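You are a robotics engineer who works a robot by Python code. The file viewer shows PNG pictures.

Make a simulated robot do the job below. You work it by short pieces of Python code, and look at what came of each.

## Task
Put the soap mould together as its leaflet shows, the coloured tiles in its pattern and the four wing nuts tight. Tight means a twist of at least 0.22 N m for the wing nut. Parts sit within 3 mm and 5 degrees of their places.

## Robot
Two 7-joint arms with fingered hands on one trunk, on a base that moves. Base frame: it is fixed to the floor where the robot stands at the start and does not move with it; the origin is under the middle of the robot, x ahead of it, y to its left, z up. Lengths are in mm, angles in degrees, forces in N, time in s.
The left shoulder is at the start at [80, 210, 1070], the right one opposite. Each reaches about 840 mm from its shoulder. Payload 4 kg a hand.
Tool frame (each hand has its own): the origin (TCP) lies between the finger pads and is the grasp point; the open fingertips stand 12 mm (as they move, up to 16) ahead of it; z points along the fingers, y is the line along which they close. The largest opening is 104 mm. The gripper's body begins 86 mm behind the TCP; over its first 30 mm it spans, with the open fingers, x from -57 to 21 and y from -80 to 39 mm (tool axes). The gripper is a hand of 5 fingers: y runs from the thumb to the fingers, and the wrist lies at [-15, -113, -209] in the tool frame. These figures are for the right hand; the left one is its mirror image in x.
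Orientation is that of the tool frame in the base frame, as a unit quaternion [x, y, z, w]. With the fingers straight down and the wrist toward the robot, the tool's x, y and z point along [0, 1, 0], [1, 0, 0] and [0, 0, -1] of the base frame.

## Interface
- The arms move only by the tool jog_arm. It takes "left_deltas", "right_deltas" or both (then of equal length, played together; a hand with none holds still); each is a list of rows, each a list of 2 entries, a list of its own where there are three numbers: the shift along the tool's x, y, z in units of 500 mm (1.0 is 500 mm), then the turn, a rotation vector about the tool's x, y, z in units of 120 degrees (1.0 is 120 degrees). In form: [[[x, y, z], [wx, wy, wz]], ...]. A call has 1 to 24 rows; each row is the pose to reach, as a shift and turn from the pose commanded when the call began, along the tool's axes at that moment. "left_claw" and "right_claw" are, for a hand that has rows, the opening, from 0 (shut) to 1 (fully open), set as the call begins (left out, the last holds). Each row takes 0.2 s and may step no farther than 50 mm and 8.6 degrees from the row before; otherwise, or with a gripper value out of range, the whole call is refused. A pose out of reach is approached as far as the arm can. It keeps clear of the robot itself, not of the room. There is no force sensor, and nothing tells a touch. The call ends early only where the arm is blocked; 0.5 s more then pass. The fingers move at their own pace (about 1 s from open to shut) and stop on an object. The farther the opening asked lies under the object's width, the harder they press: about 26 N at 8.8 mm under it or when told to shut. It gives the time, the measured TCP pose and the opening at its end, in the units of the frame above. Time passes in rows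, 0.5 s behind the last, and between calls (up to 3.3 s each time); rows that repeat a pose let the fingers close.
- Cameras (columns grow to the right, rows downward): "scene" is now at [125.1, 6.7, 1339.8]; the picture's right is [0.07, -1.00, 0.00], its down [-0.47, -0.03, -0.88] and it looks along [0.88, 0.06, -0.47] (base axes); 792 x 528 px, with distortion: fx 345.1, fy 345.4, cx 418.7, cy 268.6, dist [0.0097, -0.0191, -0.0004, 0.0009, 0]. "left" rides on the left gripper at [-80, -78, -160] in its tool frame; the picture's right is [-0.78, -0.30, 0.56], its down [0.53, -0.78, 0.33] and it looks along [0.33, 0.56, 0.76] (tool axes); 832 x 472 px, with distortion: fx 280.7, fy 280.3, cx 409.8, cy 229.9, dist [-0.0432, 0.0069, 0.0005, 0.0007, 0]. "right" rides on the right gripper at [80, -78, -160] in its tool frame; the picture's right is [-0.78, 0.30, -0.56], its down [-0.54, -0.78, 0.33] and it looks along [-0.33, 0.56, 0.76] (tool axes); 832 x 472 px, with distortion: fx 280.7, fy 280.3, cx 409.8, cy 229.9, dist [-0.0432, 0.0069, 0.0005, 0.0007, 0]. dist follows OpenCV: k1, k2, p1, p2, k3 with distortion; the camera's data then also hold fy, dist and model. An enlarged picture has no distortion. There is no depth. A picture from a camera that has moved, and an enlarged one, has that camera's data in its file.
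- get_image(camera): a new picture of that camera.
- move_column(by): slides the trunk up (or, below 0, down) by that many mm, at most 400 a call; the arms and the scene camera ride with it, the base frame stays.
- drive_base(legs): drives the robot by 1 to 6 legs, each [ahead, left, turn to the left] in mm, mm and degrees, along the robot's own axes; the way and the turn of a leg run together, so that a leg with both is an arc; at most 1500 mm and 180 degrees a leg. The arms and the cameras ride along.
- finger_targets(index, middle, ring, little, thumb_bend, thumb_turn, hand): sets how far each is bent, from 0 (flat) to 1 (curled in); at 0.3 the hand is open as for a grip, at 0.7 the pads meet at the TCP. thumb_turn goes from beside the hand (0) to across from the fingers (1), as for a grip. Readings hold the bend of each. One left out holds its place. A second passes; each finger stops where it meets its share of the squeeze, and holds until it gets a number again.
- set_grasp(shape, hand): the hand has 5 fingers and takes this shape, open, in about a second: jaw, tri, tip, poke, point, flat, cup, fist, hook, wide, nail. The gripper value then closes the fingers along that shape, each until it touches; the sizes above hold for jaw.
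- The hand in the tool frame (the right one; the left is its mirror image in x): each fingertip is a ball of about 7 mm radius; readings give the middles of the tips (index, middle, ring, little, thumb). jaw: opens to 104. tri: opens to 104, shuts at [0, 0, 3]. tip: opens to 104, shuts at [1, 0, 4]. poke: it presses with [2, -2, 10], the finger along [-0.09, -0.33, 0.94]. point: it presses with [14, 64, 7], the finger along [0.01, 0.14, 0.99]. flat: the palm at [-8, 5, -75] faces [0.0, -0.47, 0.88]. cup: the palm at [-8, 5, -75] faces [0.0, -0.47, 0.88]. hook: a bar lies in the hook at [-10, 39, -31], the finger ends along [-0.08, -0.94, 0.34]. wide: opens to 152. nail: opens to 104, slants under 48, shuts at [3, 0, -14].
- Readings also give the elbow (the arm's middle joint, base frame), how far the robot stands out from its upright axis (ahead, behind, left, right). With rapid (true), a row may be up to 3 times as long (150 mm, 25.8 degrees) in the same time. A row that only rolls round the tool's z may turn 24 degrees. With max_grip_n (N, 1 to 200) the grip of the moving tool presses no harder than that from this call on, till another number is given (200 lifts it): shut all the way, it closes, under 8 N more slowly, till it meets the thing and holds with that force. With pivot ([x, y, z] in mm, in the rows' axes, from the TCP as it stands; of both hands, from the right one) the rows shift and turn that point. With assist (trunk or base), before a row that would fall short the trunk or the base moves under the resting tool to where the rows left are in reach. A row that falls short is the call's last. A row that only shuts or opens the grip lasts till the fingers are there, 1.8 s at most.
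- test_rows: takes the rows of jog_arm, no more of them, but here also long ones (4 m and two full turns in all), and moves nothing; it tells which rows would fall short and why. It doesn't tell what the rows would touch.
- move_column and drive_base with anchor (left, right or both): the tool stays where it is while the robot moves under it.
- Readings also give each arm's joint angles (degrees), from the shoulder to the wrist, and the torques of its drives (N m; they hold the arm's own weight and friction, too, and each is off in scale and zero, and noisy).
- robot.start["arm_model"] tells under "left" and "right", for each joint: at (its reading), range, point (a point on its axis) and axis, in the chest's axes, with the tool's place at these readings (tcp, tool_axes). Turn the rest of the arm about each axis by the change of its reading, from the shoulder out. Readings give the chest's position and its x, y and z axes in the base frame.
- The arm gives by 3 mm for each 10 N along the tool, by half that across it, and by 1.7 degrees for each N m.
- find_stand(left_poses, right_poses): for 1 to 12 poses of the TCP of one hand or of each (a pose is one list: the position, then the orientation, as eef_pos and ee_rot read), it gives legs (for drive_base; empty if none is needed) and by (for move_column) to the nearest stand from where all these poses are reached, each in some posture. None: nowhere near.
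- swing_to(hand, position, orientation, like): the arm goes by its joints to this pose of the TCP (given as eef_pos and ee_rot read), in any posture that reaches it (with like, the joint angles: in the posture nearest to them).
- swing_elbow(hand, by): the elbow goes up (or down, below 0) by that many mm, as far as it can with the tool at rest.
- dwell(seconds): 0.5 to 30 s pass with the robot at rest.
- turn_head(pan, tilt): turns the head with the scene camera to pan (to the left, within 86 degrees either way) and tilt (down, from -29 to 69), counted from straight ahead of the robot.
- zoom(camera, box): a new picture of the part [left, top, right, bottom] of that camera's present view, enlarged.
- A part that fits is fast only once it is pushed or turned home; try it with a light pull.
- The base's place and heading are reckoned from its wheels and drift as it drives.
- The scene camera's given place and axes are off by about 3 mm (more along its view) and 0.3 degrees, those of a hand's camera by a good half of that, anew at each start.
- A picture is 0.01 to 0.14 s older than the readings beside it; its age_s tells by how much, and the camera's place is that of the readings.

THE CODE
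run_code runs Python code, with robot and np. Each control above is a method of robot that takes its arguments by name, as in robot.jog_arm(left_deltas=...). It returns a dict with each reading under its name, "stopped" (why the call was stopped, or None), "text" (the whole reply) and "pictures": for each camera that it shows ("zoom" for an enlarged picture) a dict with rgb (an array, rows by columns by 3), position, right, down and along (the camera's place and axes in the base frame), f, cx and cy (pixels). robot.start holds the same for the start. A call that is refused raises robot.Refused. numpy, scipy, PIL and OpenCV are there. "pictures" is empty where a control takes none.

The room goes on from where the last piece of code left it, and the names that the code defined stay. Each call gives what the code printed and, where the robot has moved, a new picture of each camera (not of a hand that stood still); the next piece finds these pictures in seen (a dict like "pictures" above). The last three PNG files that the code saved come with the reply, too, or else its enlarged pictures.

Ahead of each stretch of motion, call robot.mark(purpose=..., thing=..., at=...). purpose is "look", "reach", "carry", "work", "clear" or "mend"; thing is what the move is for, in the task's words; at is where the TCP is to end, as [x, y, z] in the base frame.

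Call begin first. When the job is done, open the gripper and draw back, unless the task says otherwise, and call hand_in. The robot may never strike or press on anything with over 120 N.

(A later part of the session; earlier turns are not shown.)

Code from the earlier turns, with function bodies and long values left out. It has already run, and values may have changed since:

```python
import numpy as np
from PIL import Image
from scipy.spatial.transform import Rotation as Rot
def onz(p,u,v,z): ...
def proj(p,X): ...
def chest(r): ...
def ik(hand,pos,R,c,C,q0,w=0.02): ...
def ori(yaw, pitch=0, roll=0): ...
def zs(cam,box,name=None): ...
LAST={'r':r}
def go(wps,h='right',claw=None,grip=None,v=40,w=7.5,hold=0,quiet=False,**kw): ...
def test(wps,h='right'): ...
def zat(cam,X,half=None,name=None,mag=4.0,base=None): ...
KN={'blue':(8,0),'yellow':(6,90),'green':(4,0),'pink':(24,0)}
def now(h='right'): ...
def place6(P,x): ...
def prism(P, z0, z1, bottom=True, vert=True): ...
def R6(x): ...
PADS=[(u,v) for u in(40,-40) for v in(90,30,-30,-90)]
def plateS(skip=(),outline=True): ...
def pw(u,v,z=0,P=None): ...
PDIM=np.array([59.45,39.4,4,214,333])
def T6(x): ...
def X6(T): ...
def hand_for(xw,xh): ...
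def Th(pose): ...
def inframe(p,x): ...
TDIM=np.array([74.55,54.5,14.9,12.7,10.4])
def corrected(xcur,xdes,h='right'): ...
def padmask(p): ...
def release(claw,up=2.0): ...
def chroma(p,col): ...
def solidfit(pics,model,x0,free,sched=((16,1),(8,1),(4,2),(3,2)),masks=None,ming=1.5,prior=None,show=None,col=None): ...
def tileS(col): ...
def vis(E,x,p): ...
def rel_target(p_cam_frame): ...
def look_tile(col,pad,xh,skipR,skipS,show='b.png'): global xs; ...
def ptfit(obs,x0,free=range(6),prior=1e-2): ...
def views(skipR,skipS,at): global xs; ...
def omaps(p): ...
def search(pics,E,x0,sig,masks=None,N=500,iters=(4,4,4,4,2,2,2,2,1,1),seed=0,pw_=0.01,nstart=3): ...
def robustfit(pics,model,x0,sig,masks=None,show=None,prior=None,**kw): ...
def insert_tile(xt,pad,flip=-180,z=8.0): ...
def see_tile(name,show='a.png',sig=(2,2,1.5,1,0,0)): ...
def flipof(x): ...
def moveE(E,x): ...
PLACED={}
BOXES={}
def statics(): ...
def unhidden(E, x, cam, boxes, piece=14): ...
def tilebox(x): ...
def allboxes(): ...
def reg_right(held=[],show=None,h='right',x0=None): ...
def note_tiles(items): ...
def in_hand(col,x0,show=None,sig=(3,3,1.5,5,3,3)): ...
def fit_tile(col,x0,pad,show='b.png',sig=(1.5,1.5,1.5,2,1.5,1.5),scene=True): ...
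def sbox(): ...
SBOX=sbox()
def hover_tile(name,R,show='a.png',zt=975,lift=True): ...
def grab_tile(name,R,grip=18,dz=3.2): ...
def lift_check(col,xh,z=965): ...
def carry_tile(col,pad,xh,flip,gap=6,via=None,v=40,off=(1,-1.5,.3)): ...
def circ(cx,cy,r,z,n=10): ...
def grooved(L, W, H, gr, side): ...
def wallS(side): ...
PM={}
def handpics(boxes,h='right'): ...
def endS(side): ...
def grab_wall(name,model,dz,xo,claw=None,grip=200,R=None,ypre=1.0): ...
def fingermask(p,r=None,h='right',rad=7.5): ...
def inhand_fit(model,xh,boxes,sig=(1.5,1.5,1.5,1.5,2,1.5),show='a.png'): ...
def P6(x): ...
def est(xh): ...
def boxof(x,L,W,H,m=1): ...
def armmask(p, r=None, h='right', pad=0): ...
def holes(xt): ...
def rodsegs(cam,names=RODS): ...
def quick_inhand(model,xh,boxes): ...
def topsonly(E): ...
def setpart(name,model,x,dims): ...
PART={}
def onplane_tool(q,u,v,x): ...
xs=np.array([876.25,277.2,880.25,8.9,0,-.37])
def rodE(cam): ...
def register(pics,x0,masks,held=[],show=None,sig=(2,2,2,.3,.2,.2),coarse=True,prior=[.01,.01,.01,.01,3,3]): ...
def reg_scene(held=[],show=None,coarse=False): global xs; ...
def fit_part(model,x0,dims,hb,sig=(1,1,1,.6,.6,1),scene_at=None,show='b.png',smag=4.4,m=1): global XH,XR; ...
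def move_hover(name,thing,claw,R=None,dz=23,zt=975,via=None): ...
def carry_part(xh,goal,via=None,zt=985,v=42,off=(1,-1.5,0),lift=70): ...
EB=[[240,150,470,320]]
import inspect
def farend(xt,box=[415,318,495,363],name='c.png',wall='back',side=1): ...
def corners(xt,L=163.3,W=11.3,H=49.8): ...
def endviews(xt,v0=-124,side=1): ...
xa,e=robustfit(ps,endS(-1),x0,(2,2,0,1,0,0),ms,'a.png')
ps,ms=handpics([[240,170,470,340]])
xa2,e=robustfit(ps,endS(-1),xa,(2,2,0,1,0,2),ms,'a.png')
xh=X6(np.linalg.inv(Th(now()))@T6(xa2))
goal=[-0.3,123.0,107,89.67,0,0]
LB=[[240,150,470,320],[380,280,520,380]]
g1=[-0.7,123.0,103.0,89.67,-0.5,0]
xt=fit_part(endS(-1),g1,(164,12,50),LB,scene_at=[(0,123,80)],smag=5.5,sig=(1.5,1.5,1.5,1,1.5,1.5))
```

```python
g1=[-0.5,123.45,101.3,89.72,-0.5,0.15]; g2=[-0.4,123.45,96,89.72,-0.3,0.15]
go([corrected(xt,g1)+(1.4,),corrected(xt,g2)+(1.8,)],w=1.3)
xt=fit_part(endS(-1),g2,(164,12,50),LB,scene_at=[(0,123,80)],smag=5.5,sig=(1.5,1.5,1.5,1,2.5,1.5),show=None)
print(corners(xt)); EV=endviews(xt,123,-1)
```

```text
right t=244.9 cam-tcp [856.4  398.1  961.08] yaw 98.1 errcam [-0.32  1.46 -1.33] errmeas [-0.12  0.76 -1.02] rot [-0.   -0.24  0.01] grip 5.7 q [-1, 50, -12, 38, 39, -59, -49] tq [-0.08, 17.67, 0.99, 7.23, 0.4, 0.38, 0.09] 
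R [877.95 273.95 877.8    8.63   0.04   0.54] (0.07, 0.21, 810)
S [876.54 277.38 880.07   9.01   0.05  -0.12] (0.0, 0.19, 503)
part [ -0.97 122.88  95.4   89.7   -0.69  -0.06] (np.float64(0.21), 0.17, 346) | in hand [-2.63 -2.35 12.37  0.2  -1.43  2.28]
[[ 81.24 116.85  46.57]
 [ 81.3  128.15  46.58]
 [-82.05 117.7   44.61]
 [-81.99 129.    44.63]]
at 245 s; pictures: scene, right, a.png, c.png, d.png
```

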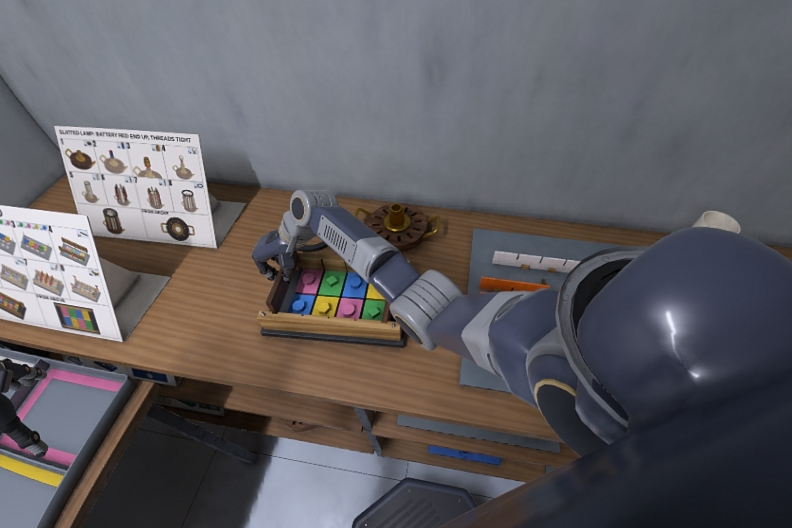

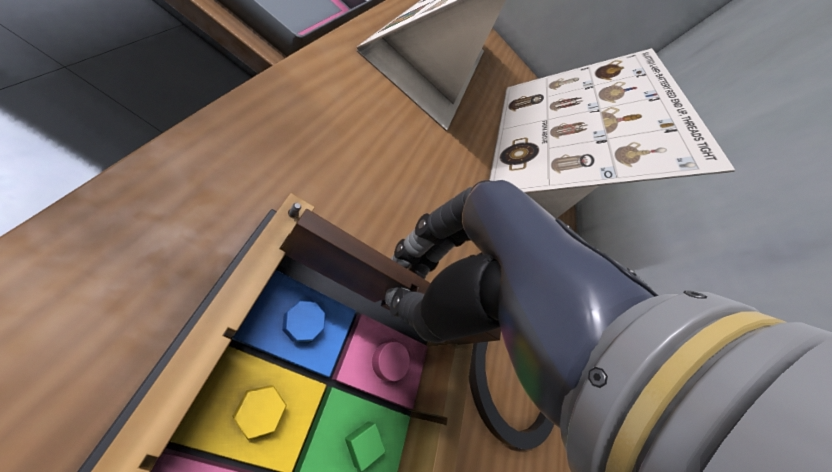

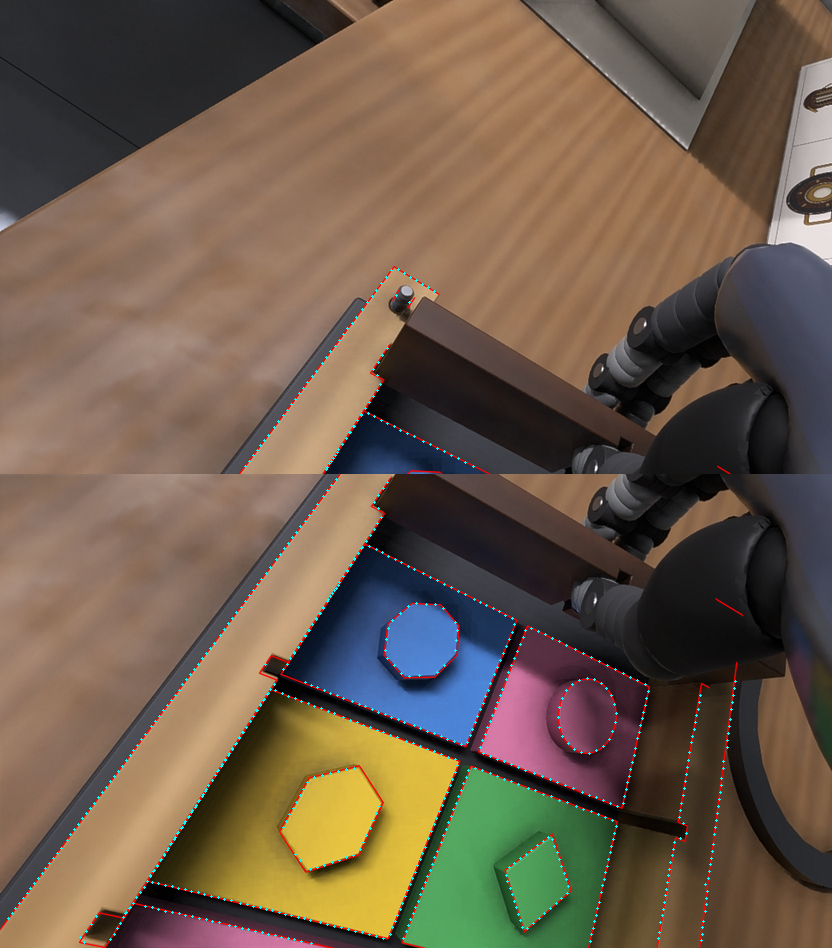

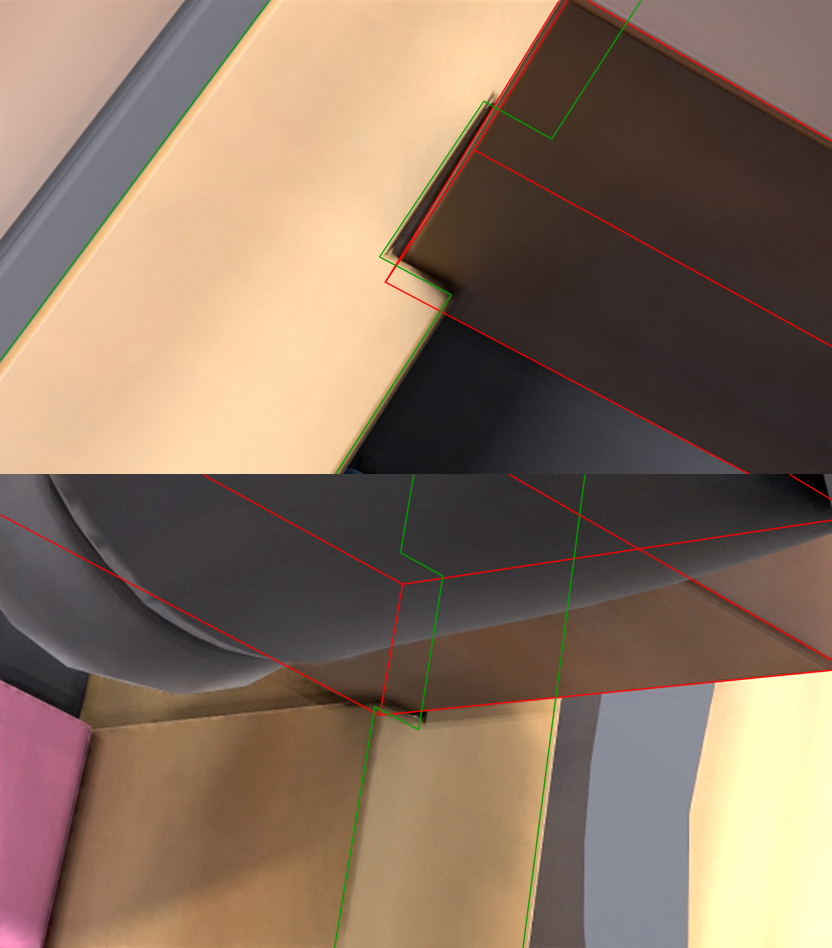

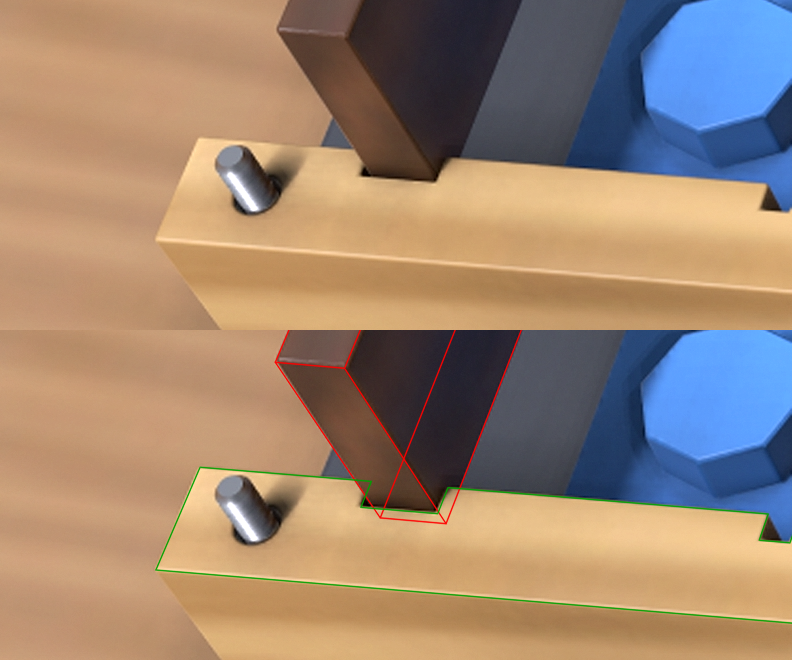

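```python
print(TDIM,PDIM); 
for i,(c,x_) in PLACED.items(): print(i,c,np.round(x_,2),PADS[i])
pics=[inframe(p,XR) for p in handpics([[180,250,460,472]])[0]]
print(KN)
```

```text
[74.55 54.5  14.9  12.7  10.4 ] [ 59.45  39.4    4.   214.   333.  ]
0 pink [40.49 89.57 10.15  0.03  0.    0.  ] (40, 90)
1 green [39.69 29.63 10.15  0.05 -0.   -0.  ] (40, 30)
2 blue [ 39.88 -30.13  10.15   0.58  -0.     0.  ] (40, -30)
3 yellow [ 40.66 -90.48  10.15   0.02   0.    -0.  ] (40, -90)
7 green [-39.88 -90.48  10.15   0.06   0.    -0.  ] (-40, -90)
6 pink [-39.94 -29.86  10.15   0.02  -0.     0.  ] (-40, -30)
4 blue [-39.99  89.64  10.15   0.02   0.     0.  ] (-40, 90)
5 yellow [-40.07  29.75  10.15   0.02   0.    -0.  ] (-40, 30)
{'blue': (8, 0), 'yellow': (6, 90), 'green': (4, 0), 'pink': (24, 0)}
at 245 s; pictures: 986_zoom.png
```

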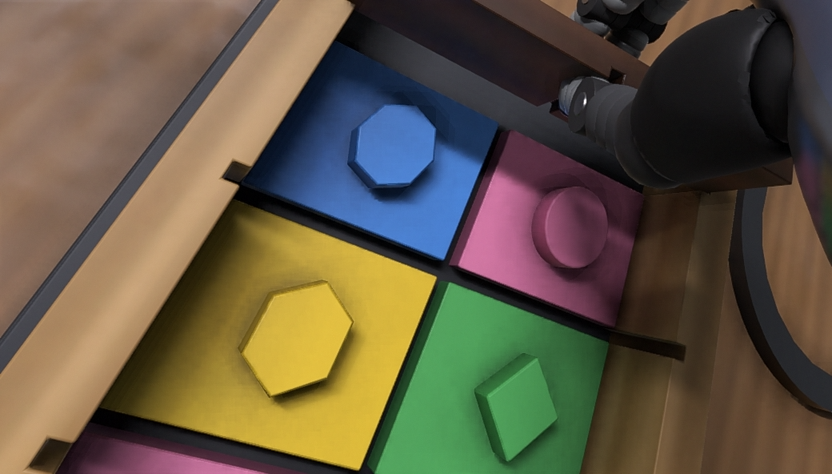

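```python
w=[corrected(xt,g)+(v,) for g,v in (([-0.4,123.7,85,89.85,-0.3,-0.1],4),([-0.3,124.0,63,89.9,-0.1,-0.3],8),([-0.3,124.0,56.5,89.9,-0.1,-0.3],3))]
go(w,w=2)
xt=fit_part(endS(-1),[-0.3,123.5,57,89.8,0,0],(164,12,50),LB,scene_at=[(0,123,40)],smag=5.5,sig=(1.5,1,2.5,.6,2,1))
print(corners(xt))
```

```text
right t=247.0 cam-tcp [856.57 399.16 923.18] yaw 98.5 errcam [-0.52  1.28 -0.36] errmeas [-0.48 -0.37 -0.04] rot [ 0.02 -0.13  0.24] grip 5.9 q [-2, 52, -10, 27, 42, -53, -56] tq [-0.11, 17.4, 1.0, 6.85, 0.52, 0.41, 0.04] 
R [877.59 273.06 878.05   8.57  -0.08   0.3 ] (0.05, 0.26, 709)
S [876.64 277.39 880.08   9.01   0.04  -0.12] (0.0, 0.19, 426)
part [  0.55 124.49  56.85  90.04  -0.45   0.69] (np.float64(0.17), 0.23, 315) | in hand [-2.72 -2.44 11.76  0.02 -2.14  3.42]
[[ 82.59 118.31   7.76]
 [ 82.58 129.61   7.62]
 [-80.71 118.17   6.48]
 [-80.72 129.47   6.35]]
at 247 s; pictures: scene, right, a.png, b.png
```

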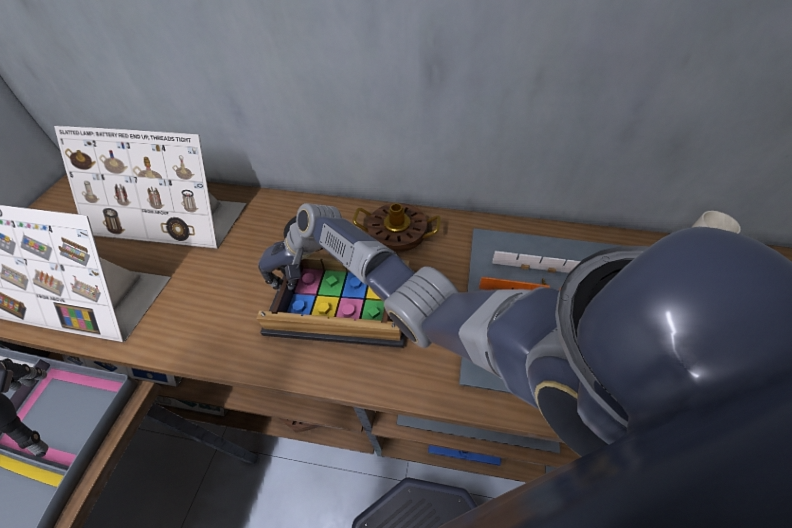

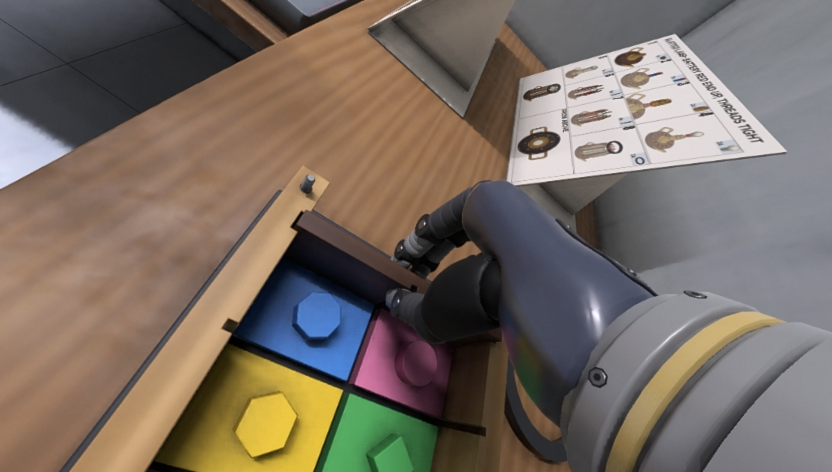

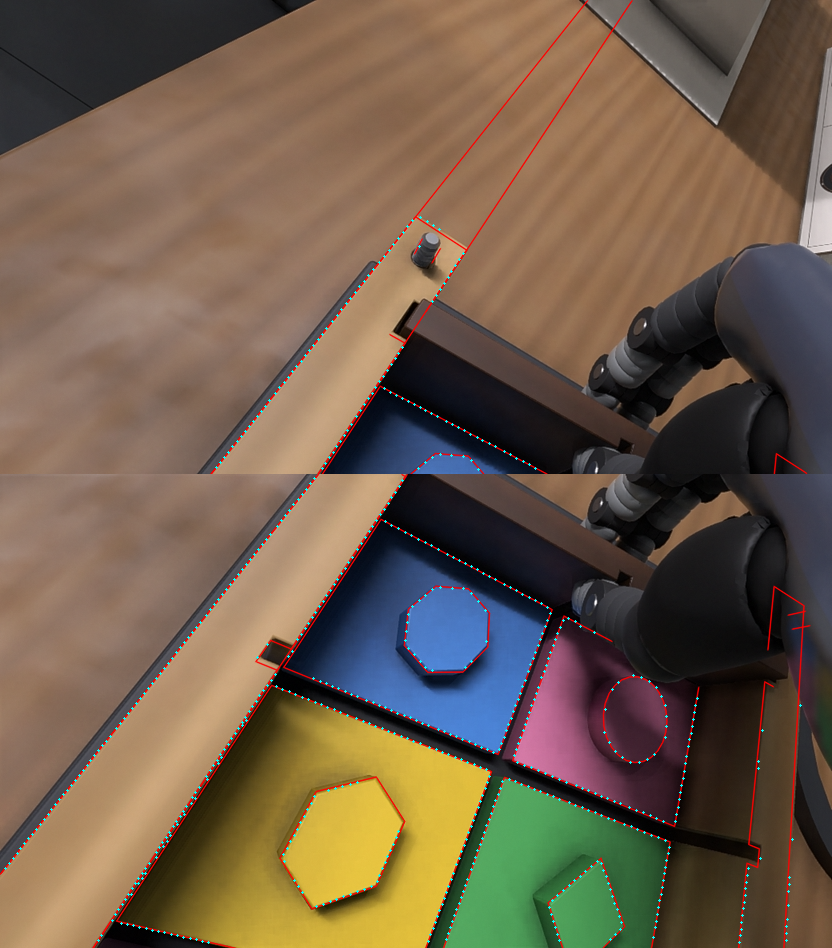

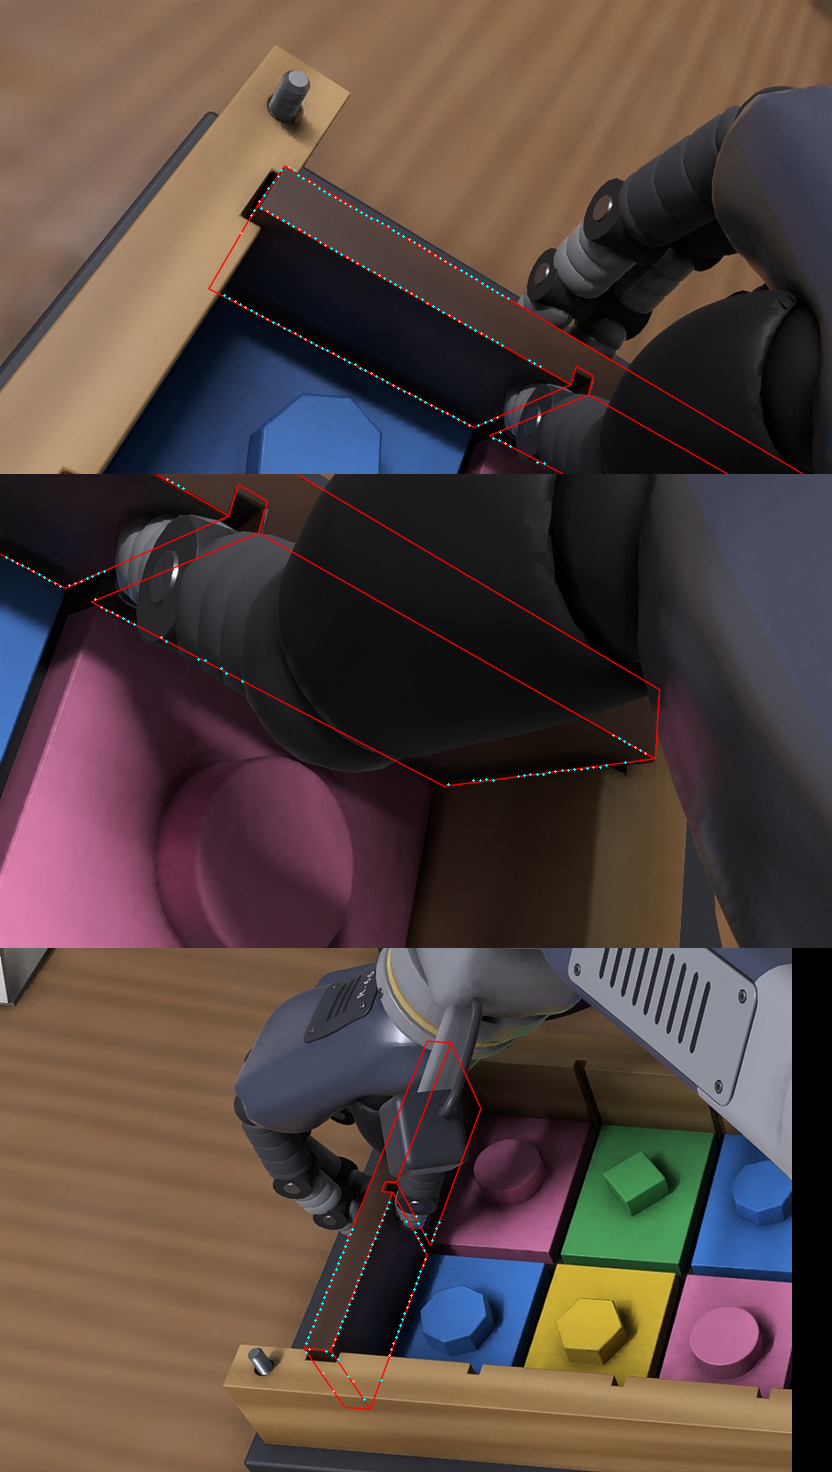

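```python
p,R=corrected(xt,[0.1,124.2,48.8,89.95,-0.2,0.5]); test([(p,R)])
go([(p,R,3)],w=2)
xt=fit_part(endS(-1),[0,124,50,89.9,0,0],(164,12,50),LB,scene_at=[(0,123,40)],smag=5.5,sig=(1.5,1,1.5,.6,1,1),show=None)
print(corners(xt))
P=zat('scene',xs[:3]+R6(xs)@np.array([-70,123,50.]),'c.png' and None,'c.png',mag=12)
```

```text
every row is in reach
right fingertips at the last pose, as now bent (base frame): [[847.0, 404.0, 912.0], [863.0, 407.0, 912.0], [884.0, 394.0, 979.0], [896.0, 395.0, 983.0], [857.0, 387.0, 912.0]]
right t=247.9 cam-tcp [855.71 401.05 916.37] yaw 98.4 errcam [-0.92  3.49  0.86] errmeas [-1.73  1.24  0.79] rot [-0.08 -0.5   0.29] grip 6.0 q [-2, 52, -10, 25, 43, -52, -58] tq [0.28, 16.98, 1.12, 5.81, 0.37, 0.33, -0.04] 
R [877.86 274.58 877.66   8.58   0.01   0.33] (0.06, 0.29, 718)
S [876.49 277.42 880.08   9.     0.04  -0.12] (0.0, 0.18, 414)
part [ -0.19 125.27  50.15  89.33  -1.88  -1.27] (np.float64(0.15), 0.28, 269) | in hand [-2.56 -2.75 11.7  -0.59 -3.47  1.38]
[[ 82.99 119.68   2.94]
 [ 83.12 130.98   3.19]
 [-80.21 121.72  -2.41]
 [-80.08 133.02  -2.16]]
at 248 s; pictures: scene, right, a.png, c.png
```

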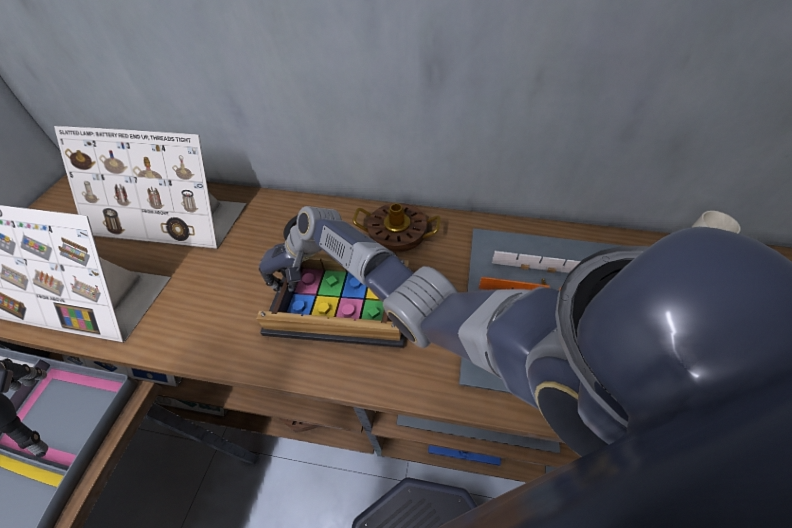

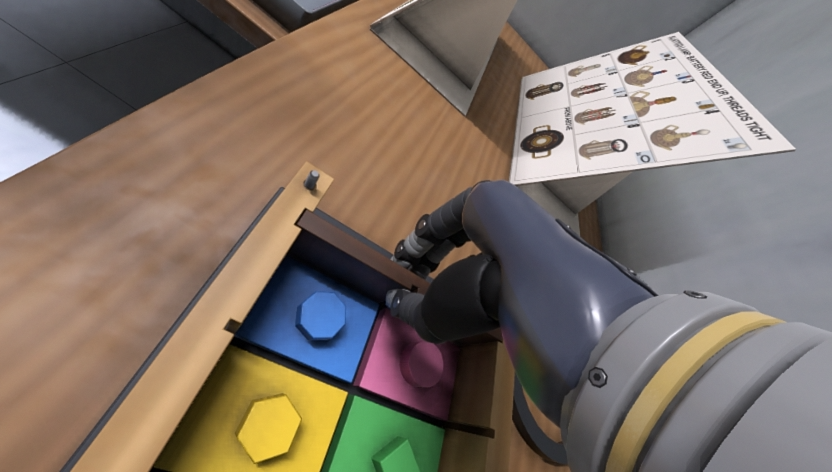

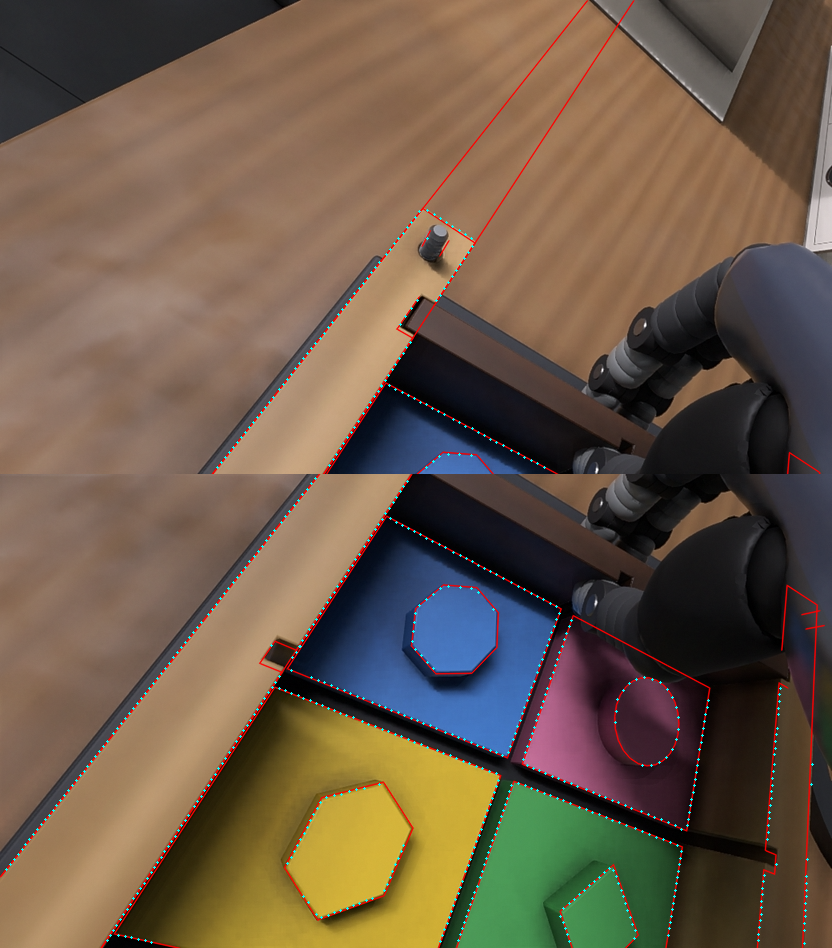

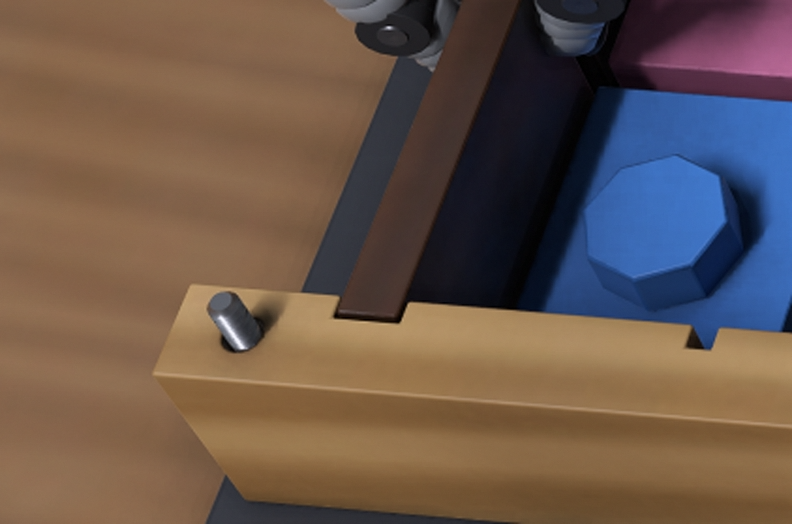

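```python
s=robot.get_image(camera='scene')['pictures']['scene']
for uv in [(470,212),(560,222),(640,232),(350,198)]: print(onz(s,*uv,860))
def predicted(p,R,q0,h='right'):
    r=dict(LAST['r']); c,C=chest(r); q,e=ik(h,p,R,c,C,np.array(q0,float)); r[h+'_joint angles']=q; r[h+'_eef_pos']=list(p); r[h+'_ee_rot']=list(Rot.from_matrix(R).as_quat()); return r,q,e
P=zs('scene',SBOX); ims=[]
for q0 in ([30,20,10,90,30,-80,0],[10,40,-40,90,70,-80,-10]):
    r_,q,e=predicted(pw([0,0,90]) if False else np.array([877,273,970.]),ori(8.6),q0); print(q.round(),e)
    m=armmask(P,r_); ims.append((P['rgb']*(0.35+0.65*m[...,None])).astype(np.uint8))
Image.fromarray(np.vstack(ims)).save('c.png')
```

```text
[1288.29   17.28  860.  ]
[1311.9  -254.87  860.  ]
[1327.29 -485.29  860.  ]
[1257.34  404.18  860.  ]
[ -6.  31. -16.  71. -24. -83.  61.] 0.013379092332228852
[ 13.  38. -49.  71.  -8. -86.  73.] 0.013977626047786176
at 248 s; pictures: c.png
```

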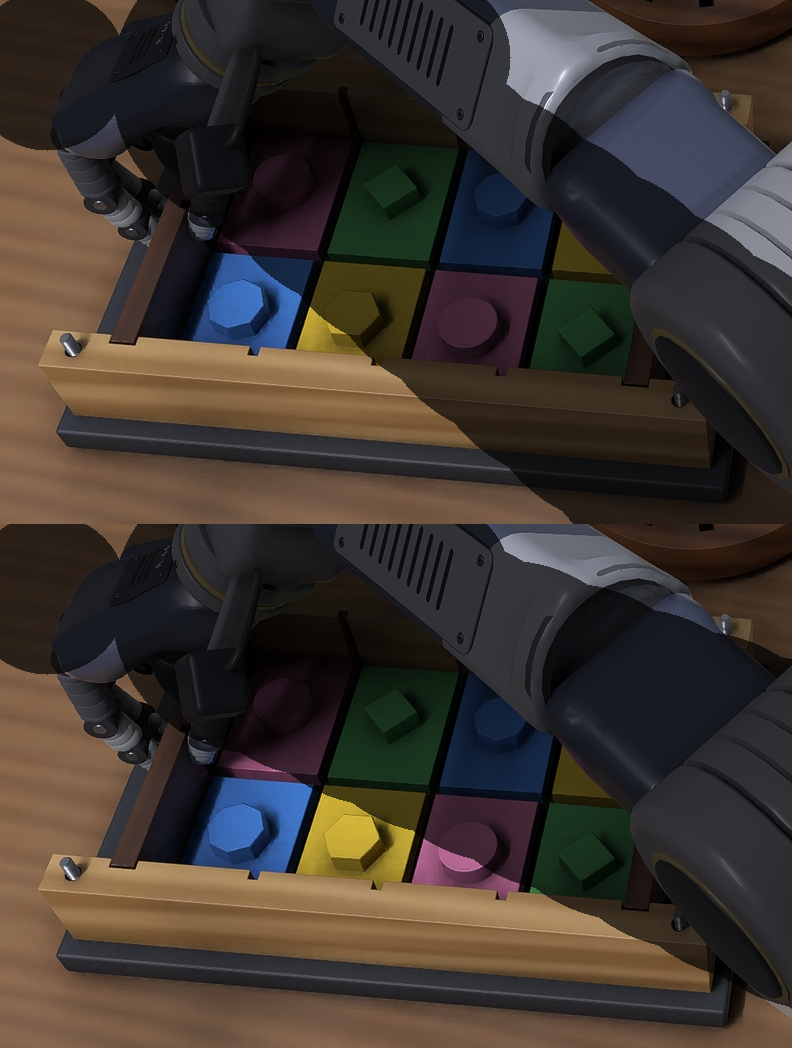

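```python
L=robot.get_image(camera='left')['pictures']['left']; Image.fromarray(L['rgb']).save('c.png'); print(L['position'],L['along'],proj(L,[[877,273,930],[895,154,930],[859,392,930]]))
ims=[]
for q0 in ([-30,35,30,71,-50,-80,50],[-40,45,60,71,-60,-80,40]):
    r_,q,e=predicted(np.array([877,273,970.]),ori(8.6),q0); print(q.round(),e)
    m=armmask(P,r_); ims.append((P['rgb']*(0.35+0.65*m[...,None])).astype(np.uint8))
Image.fromarray(np.vstack(ims)).save('d.png')
```

```text
[ 481.6  406.1 1278.3] [ 0.11  0.64 -0.76] [[ 946.27  -24.22]
 [2317.69 -474.43]
 [ 723.56   30.61]]
[-34.  33.  29.  71. -43. -74.  48.] 0.0011911819331794405
[-48.  40.  56.  71. -55. -66.  40.] 0.0019116547997013182
at 248 s; pictures: c.png, d.png
```

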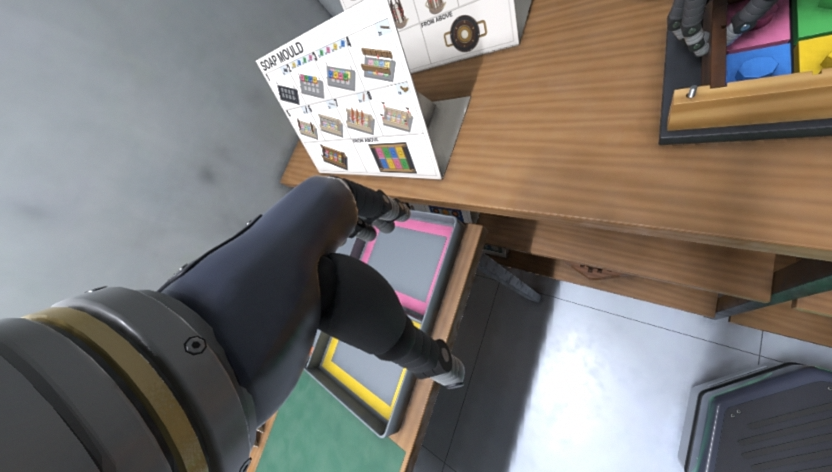

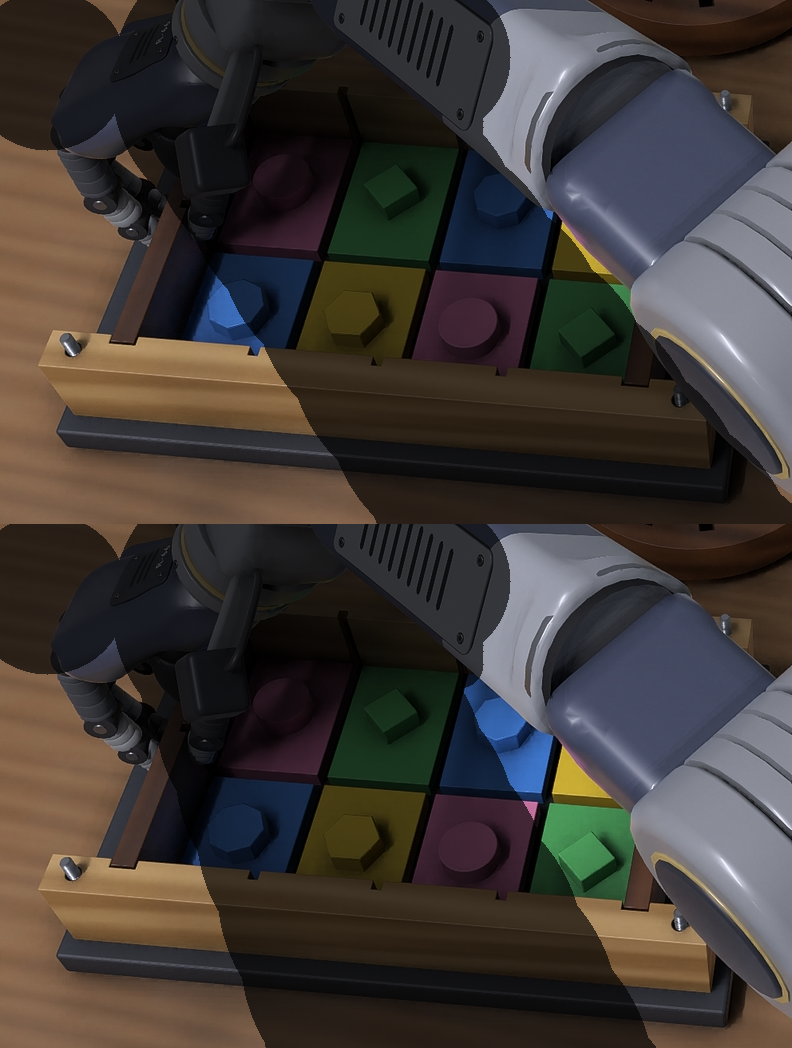

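```python
setpart('endA',endS(-1),[0.2,124.3,50,89.9,0,0],(163.3,11.3,50))
PM['white']=np.array([1102.1,-199.5,917.2,4.7,0,0])
robot.mark(purpose='clear',thing='end wall',at=[857,398,947])
release(.22,up=1.5)
r=move_hover('white','long divider',.2,dz=23,zt=982,via=(945,70))
P=zs('right',[170,90,520,360],'c.png')
```

```text
every row is in reach
right fingertips at the last pose, as now bent (base frame): [[1116.0, -191.0, 936.0], [1118.0, -208.0, 937.0], [1098.0, -226.0, 1004.0], [1099.0, -238.0, 1010.0], [1085.0, -203.0, 938.0]]
right t=253.4 cam-tcp [1102.18 -200.69  939.21] yaw 4.9 errcam [-0.62  0.31 -0.99] errmeas [-1.9 -0.2 -2.4] rot [-0.07  0.19  0.16] grip 23.3 q [49, 27, 18, 72, 6, -63, -24] tq [-0.28, 12.5, -0.58, 6.98, 0.14, 0.72, 0.06]
at 253 s; pictures: scene, right, c.png
```

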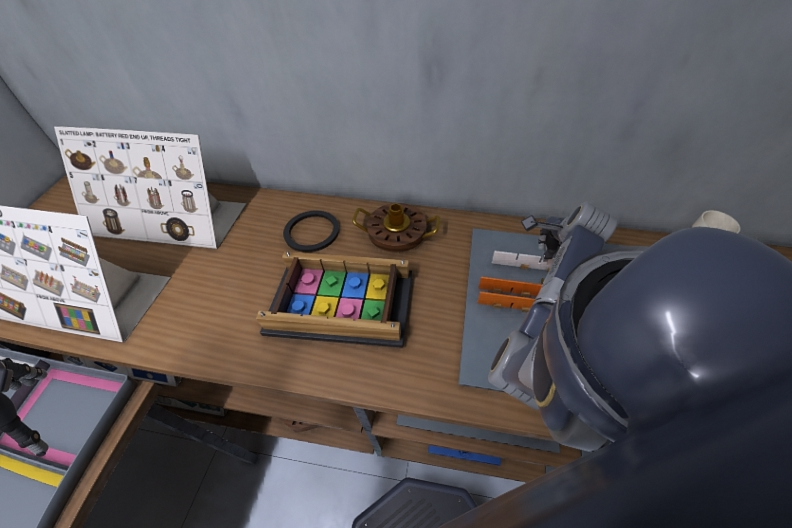

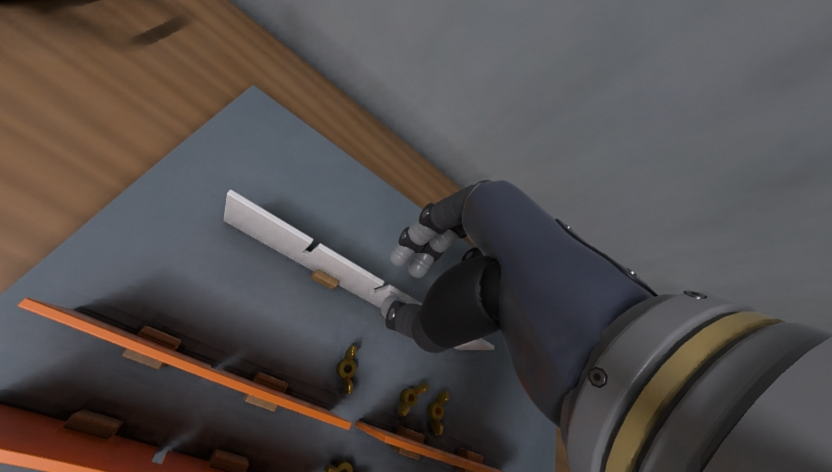

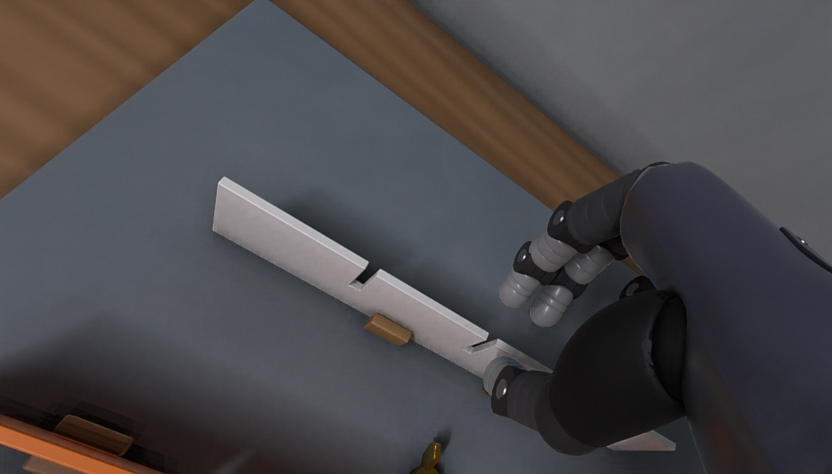

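```python
def slotted(L,W,H,slots,top=True):
    # profile in (y,z), extruded along x; top at z=0
    if top:
        P=[(-L/2,-H),(L/2,-H),(L/2,0)]
        for c,w,d in sorted(slots,reverse=True): P+=[(c+w/2,0),(c+w/2,-d),(c-w/2,-d),(c-w/2,0)]
        P+=[(-L/2,0)]
    else:
        P=[(-L/2,-H)]
        for c,w,d in sorted(slots): P+=[(c-w/2,-H),(c-w/2,-H+d),(c+w/2,-H+d),(c+w/2,-H)]
        P+=[(L/2,-H),(L/2,0),(-L/2,0)]
    M=np.array([[0,0,1.],[1,0,0],[0,1,0]])
    return [tuple(M@v for v in e) for e in prism(P,-W/2,W/2)]
WD=np.array([241.4,3.6,49.8,5.4,25.5]); OD=np.array([163.3,3.6,49.8,5.4,25.5])
def whiteS(x):
    L,W,H,sw,sd=x[6:] if len(x)>6 else WD
    return slotted(L,W,H,[(c,sw,sd) for c in(-60,0,60)],True)
def orangeS(x):
    L,W,H,sw,sd=x[6:] if len(x)>6 else OD
    return slotted(L,W,H,[(0,sw,sd)],False)
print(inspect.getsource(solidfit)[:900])
ps,ms=handpics([[205,170,345,260],[300,230,440,320],[400,300,540,380]])
Ps=zat('scene',[1095,-120,895],mag=9); ps.append(Ps); ms.append(armmask(Ps))
xw,e=robustfit(ps,whiteS,PM['white'],(2,2,1,.6,0,1),ms,None); print(xw,e)
x11,e,n=solidfit(ps,whiteS,np.r_[xw,WD],[0,1,2,3,5,6,7,8,9,10],sched=((3,2),(3,2),(2.5,2)),masks=ms,show='a.png',prior=[.05]*11); print(x11,e,n)
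```

```text
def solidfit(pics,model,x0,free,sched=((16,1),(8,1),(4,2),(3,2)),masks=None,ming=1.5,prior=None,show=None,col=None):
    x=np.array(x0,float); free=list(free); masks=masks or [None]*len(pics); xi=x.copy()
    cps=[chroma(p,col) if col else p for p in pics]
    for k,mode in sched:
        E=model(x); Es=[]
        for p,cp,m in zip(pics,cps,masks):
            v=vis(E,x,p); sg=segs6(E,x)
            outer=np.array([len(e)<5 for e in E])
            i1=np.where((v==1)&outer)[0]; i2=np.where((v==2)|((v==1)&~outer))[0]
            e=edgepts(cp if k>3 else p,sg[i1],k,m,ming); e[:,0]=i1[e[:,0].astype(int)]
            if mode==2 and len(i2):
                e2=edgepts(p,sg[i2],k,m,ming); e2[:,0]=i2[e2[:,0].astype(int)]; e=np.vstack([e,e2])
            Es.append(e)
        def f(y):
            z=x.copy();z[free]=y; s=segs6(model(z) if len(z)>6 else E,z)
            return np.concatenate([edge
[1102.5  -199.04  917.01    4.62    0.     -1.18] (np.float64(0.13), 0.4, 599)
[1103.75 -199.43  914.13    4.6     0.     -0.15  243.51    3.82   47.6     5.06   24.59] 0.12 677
at 253 s; pictures: a.png
```

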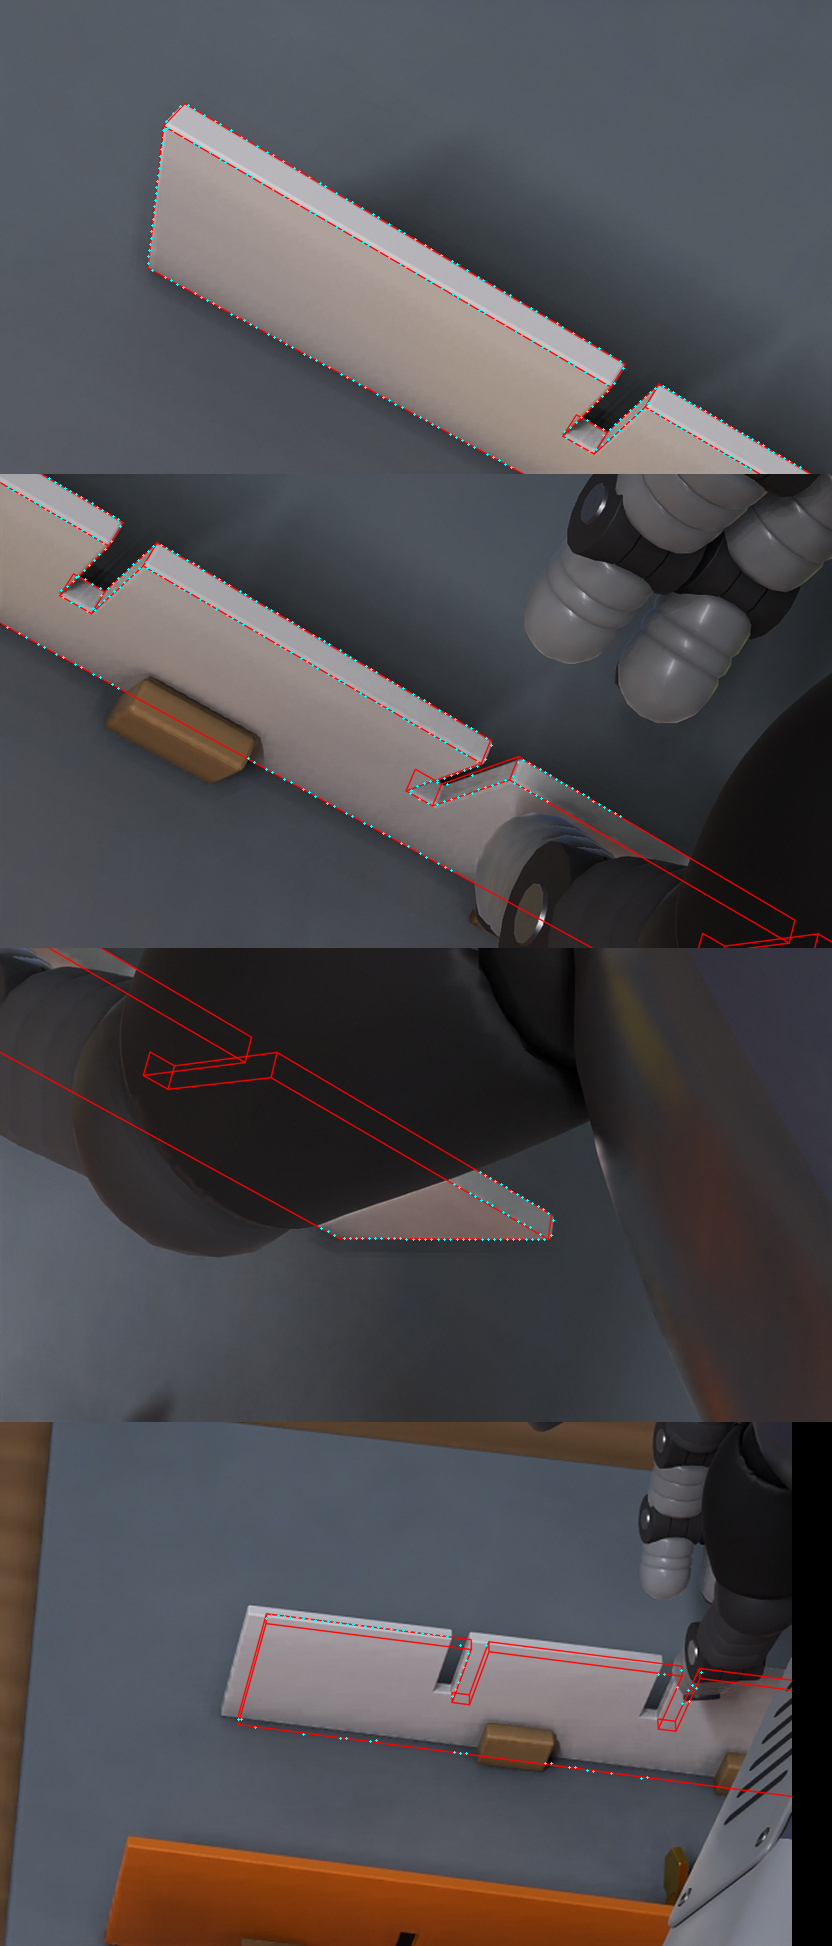

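```python
def fit_walls(show=None):
    reg_scene([])
    spec={'back':(wallS(-1),(320,20,50)),'front':(wallS(1),(320,20,50)),'endA':(endS(-1),(163.3,11.3,50)),'endB':(endS(1),(163.3,11.3,50))}
    for nm,(model,dims) in spec.items():
        x0=PART[nm]; pts=[place6([[0,s*dims[0]*.3,-3]],x0)[0] for s in(1,-1)]
        Ps=[zat('scene',xs[:3]+R6(xs)@p,mag=9) for p in pts]; ms=[armmask(P) for P in Ps]; pics=[inframe(P,xs) for P in Ps]
        E=unhidden(model(x0),x0,pics[0]['position'],[b for k,b in BOXES.items() if k!=nm]+[boxof([0,0,10,0,0,0],235,155,10,m=0)],piece=20)
        xw,e,n=solidfit(pics,lambda x:E,x0,[0,1,3],sched=((6,2),(4,2),(3,2),(2.5,2)),masks=ms,show=show if nm=='endA' else None,prior=[.05]*6); print(nm,xw,e,n); setpart(nm,model,xw,dims)
fit_walls('b.png'); print(xs)
```

```text
Traceback (most recent call last):
  File "code128", line 9, in <module>
    fit_walls('b.png'); print(xs)
    ~~~~~~~~~^^^^^^^^^
  File "code128", line 7, in fit_walls
    E=unhidden(model(x0),x0,pics[0]['position'],[b for k,b in BOXES.items() if k!=nm]+[boxof([0,0,10,0,0,0],235,155,10,m=0)],piece=20)
               ~~~~~^^^^
  File "code73", line 22, in m
    L,W,H,gw,gd,ww,wc,hc,hr,pt=x[6:] if len(x)>6 else WD
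    ^^^^^^^^^^^^^^^^^^^^^^^^^^
ValueError: not enough values to unpack (expected 10, got 5)
at 253 s; pictures: 1026_zoom.png, 1028_zoom.png, 1030_zoom.png
```

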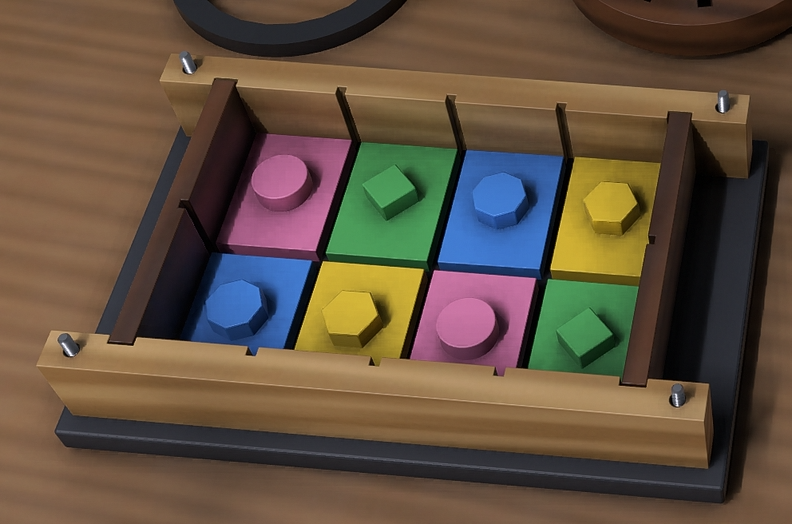

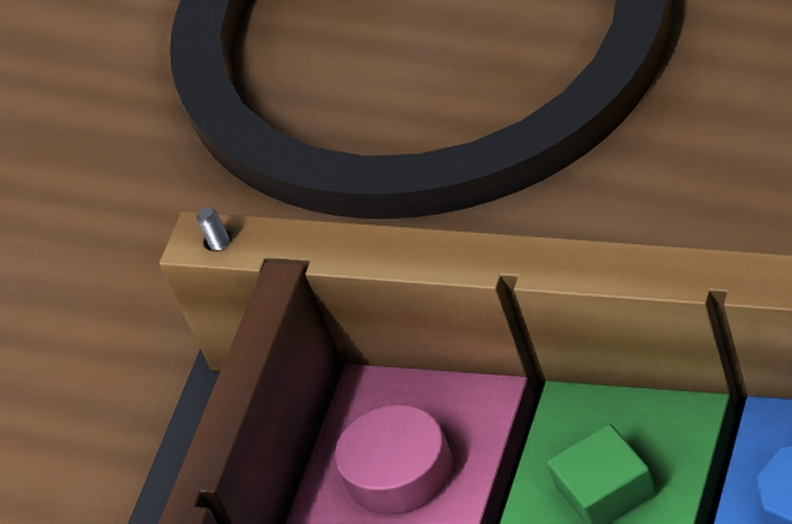

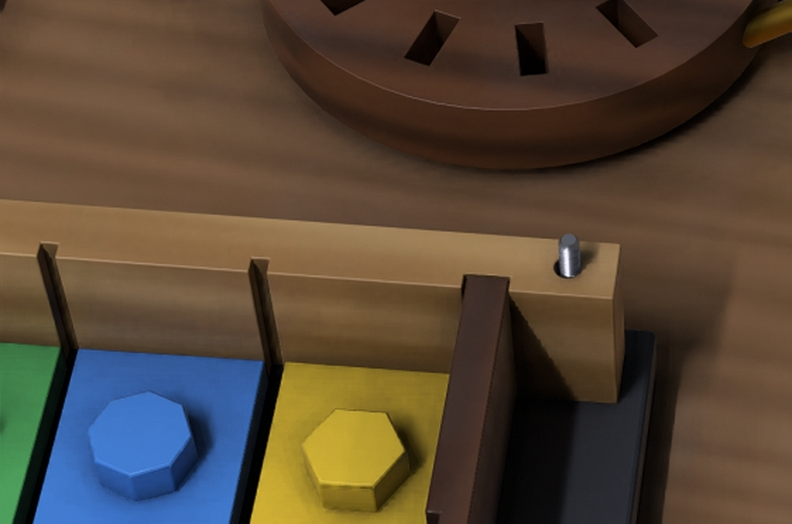

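```python
DW=np.array([243.6,3.85,47.7,5.1,24.6]); OD=np.array([163.6,3.85,47.7,5.1,24.6])
def whiteS(x):
    L,W,H,sw,sd=x[6:] if len(x)>6 else DW
    return slotted(L,W,H,[(c,sw,sd) for c in(-60,0,60)],True)
WD=np.array([320,20,50,5.2,5,13.1,123.7,146,4.0,60])
PM['white']=np.r_[x11[:4],0,0]
fit_walls('b.png'); print(xs)
```

```text
back [88.03  0.15 50.   -0.02  0.    0.  ] 0.29 531
front [-87.9    0.29  50.     0.08   0.     0.  ] 0.64 574
endA [  0.69 124.79  50.    90.02   0.     0.  ] 0.2 256
endB [   0.17 -124.05   50.     90.04    0.      0.  ] 0.29 278
[876.44 277.33 880.21   8.96   0.03  -0.11]
at 253 s; pictures: b.png
```

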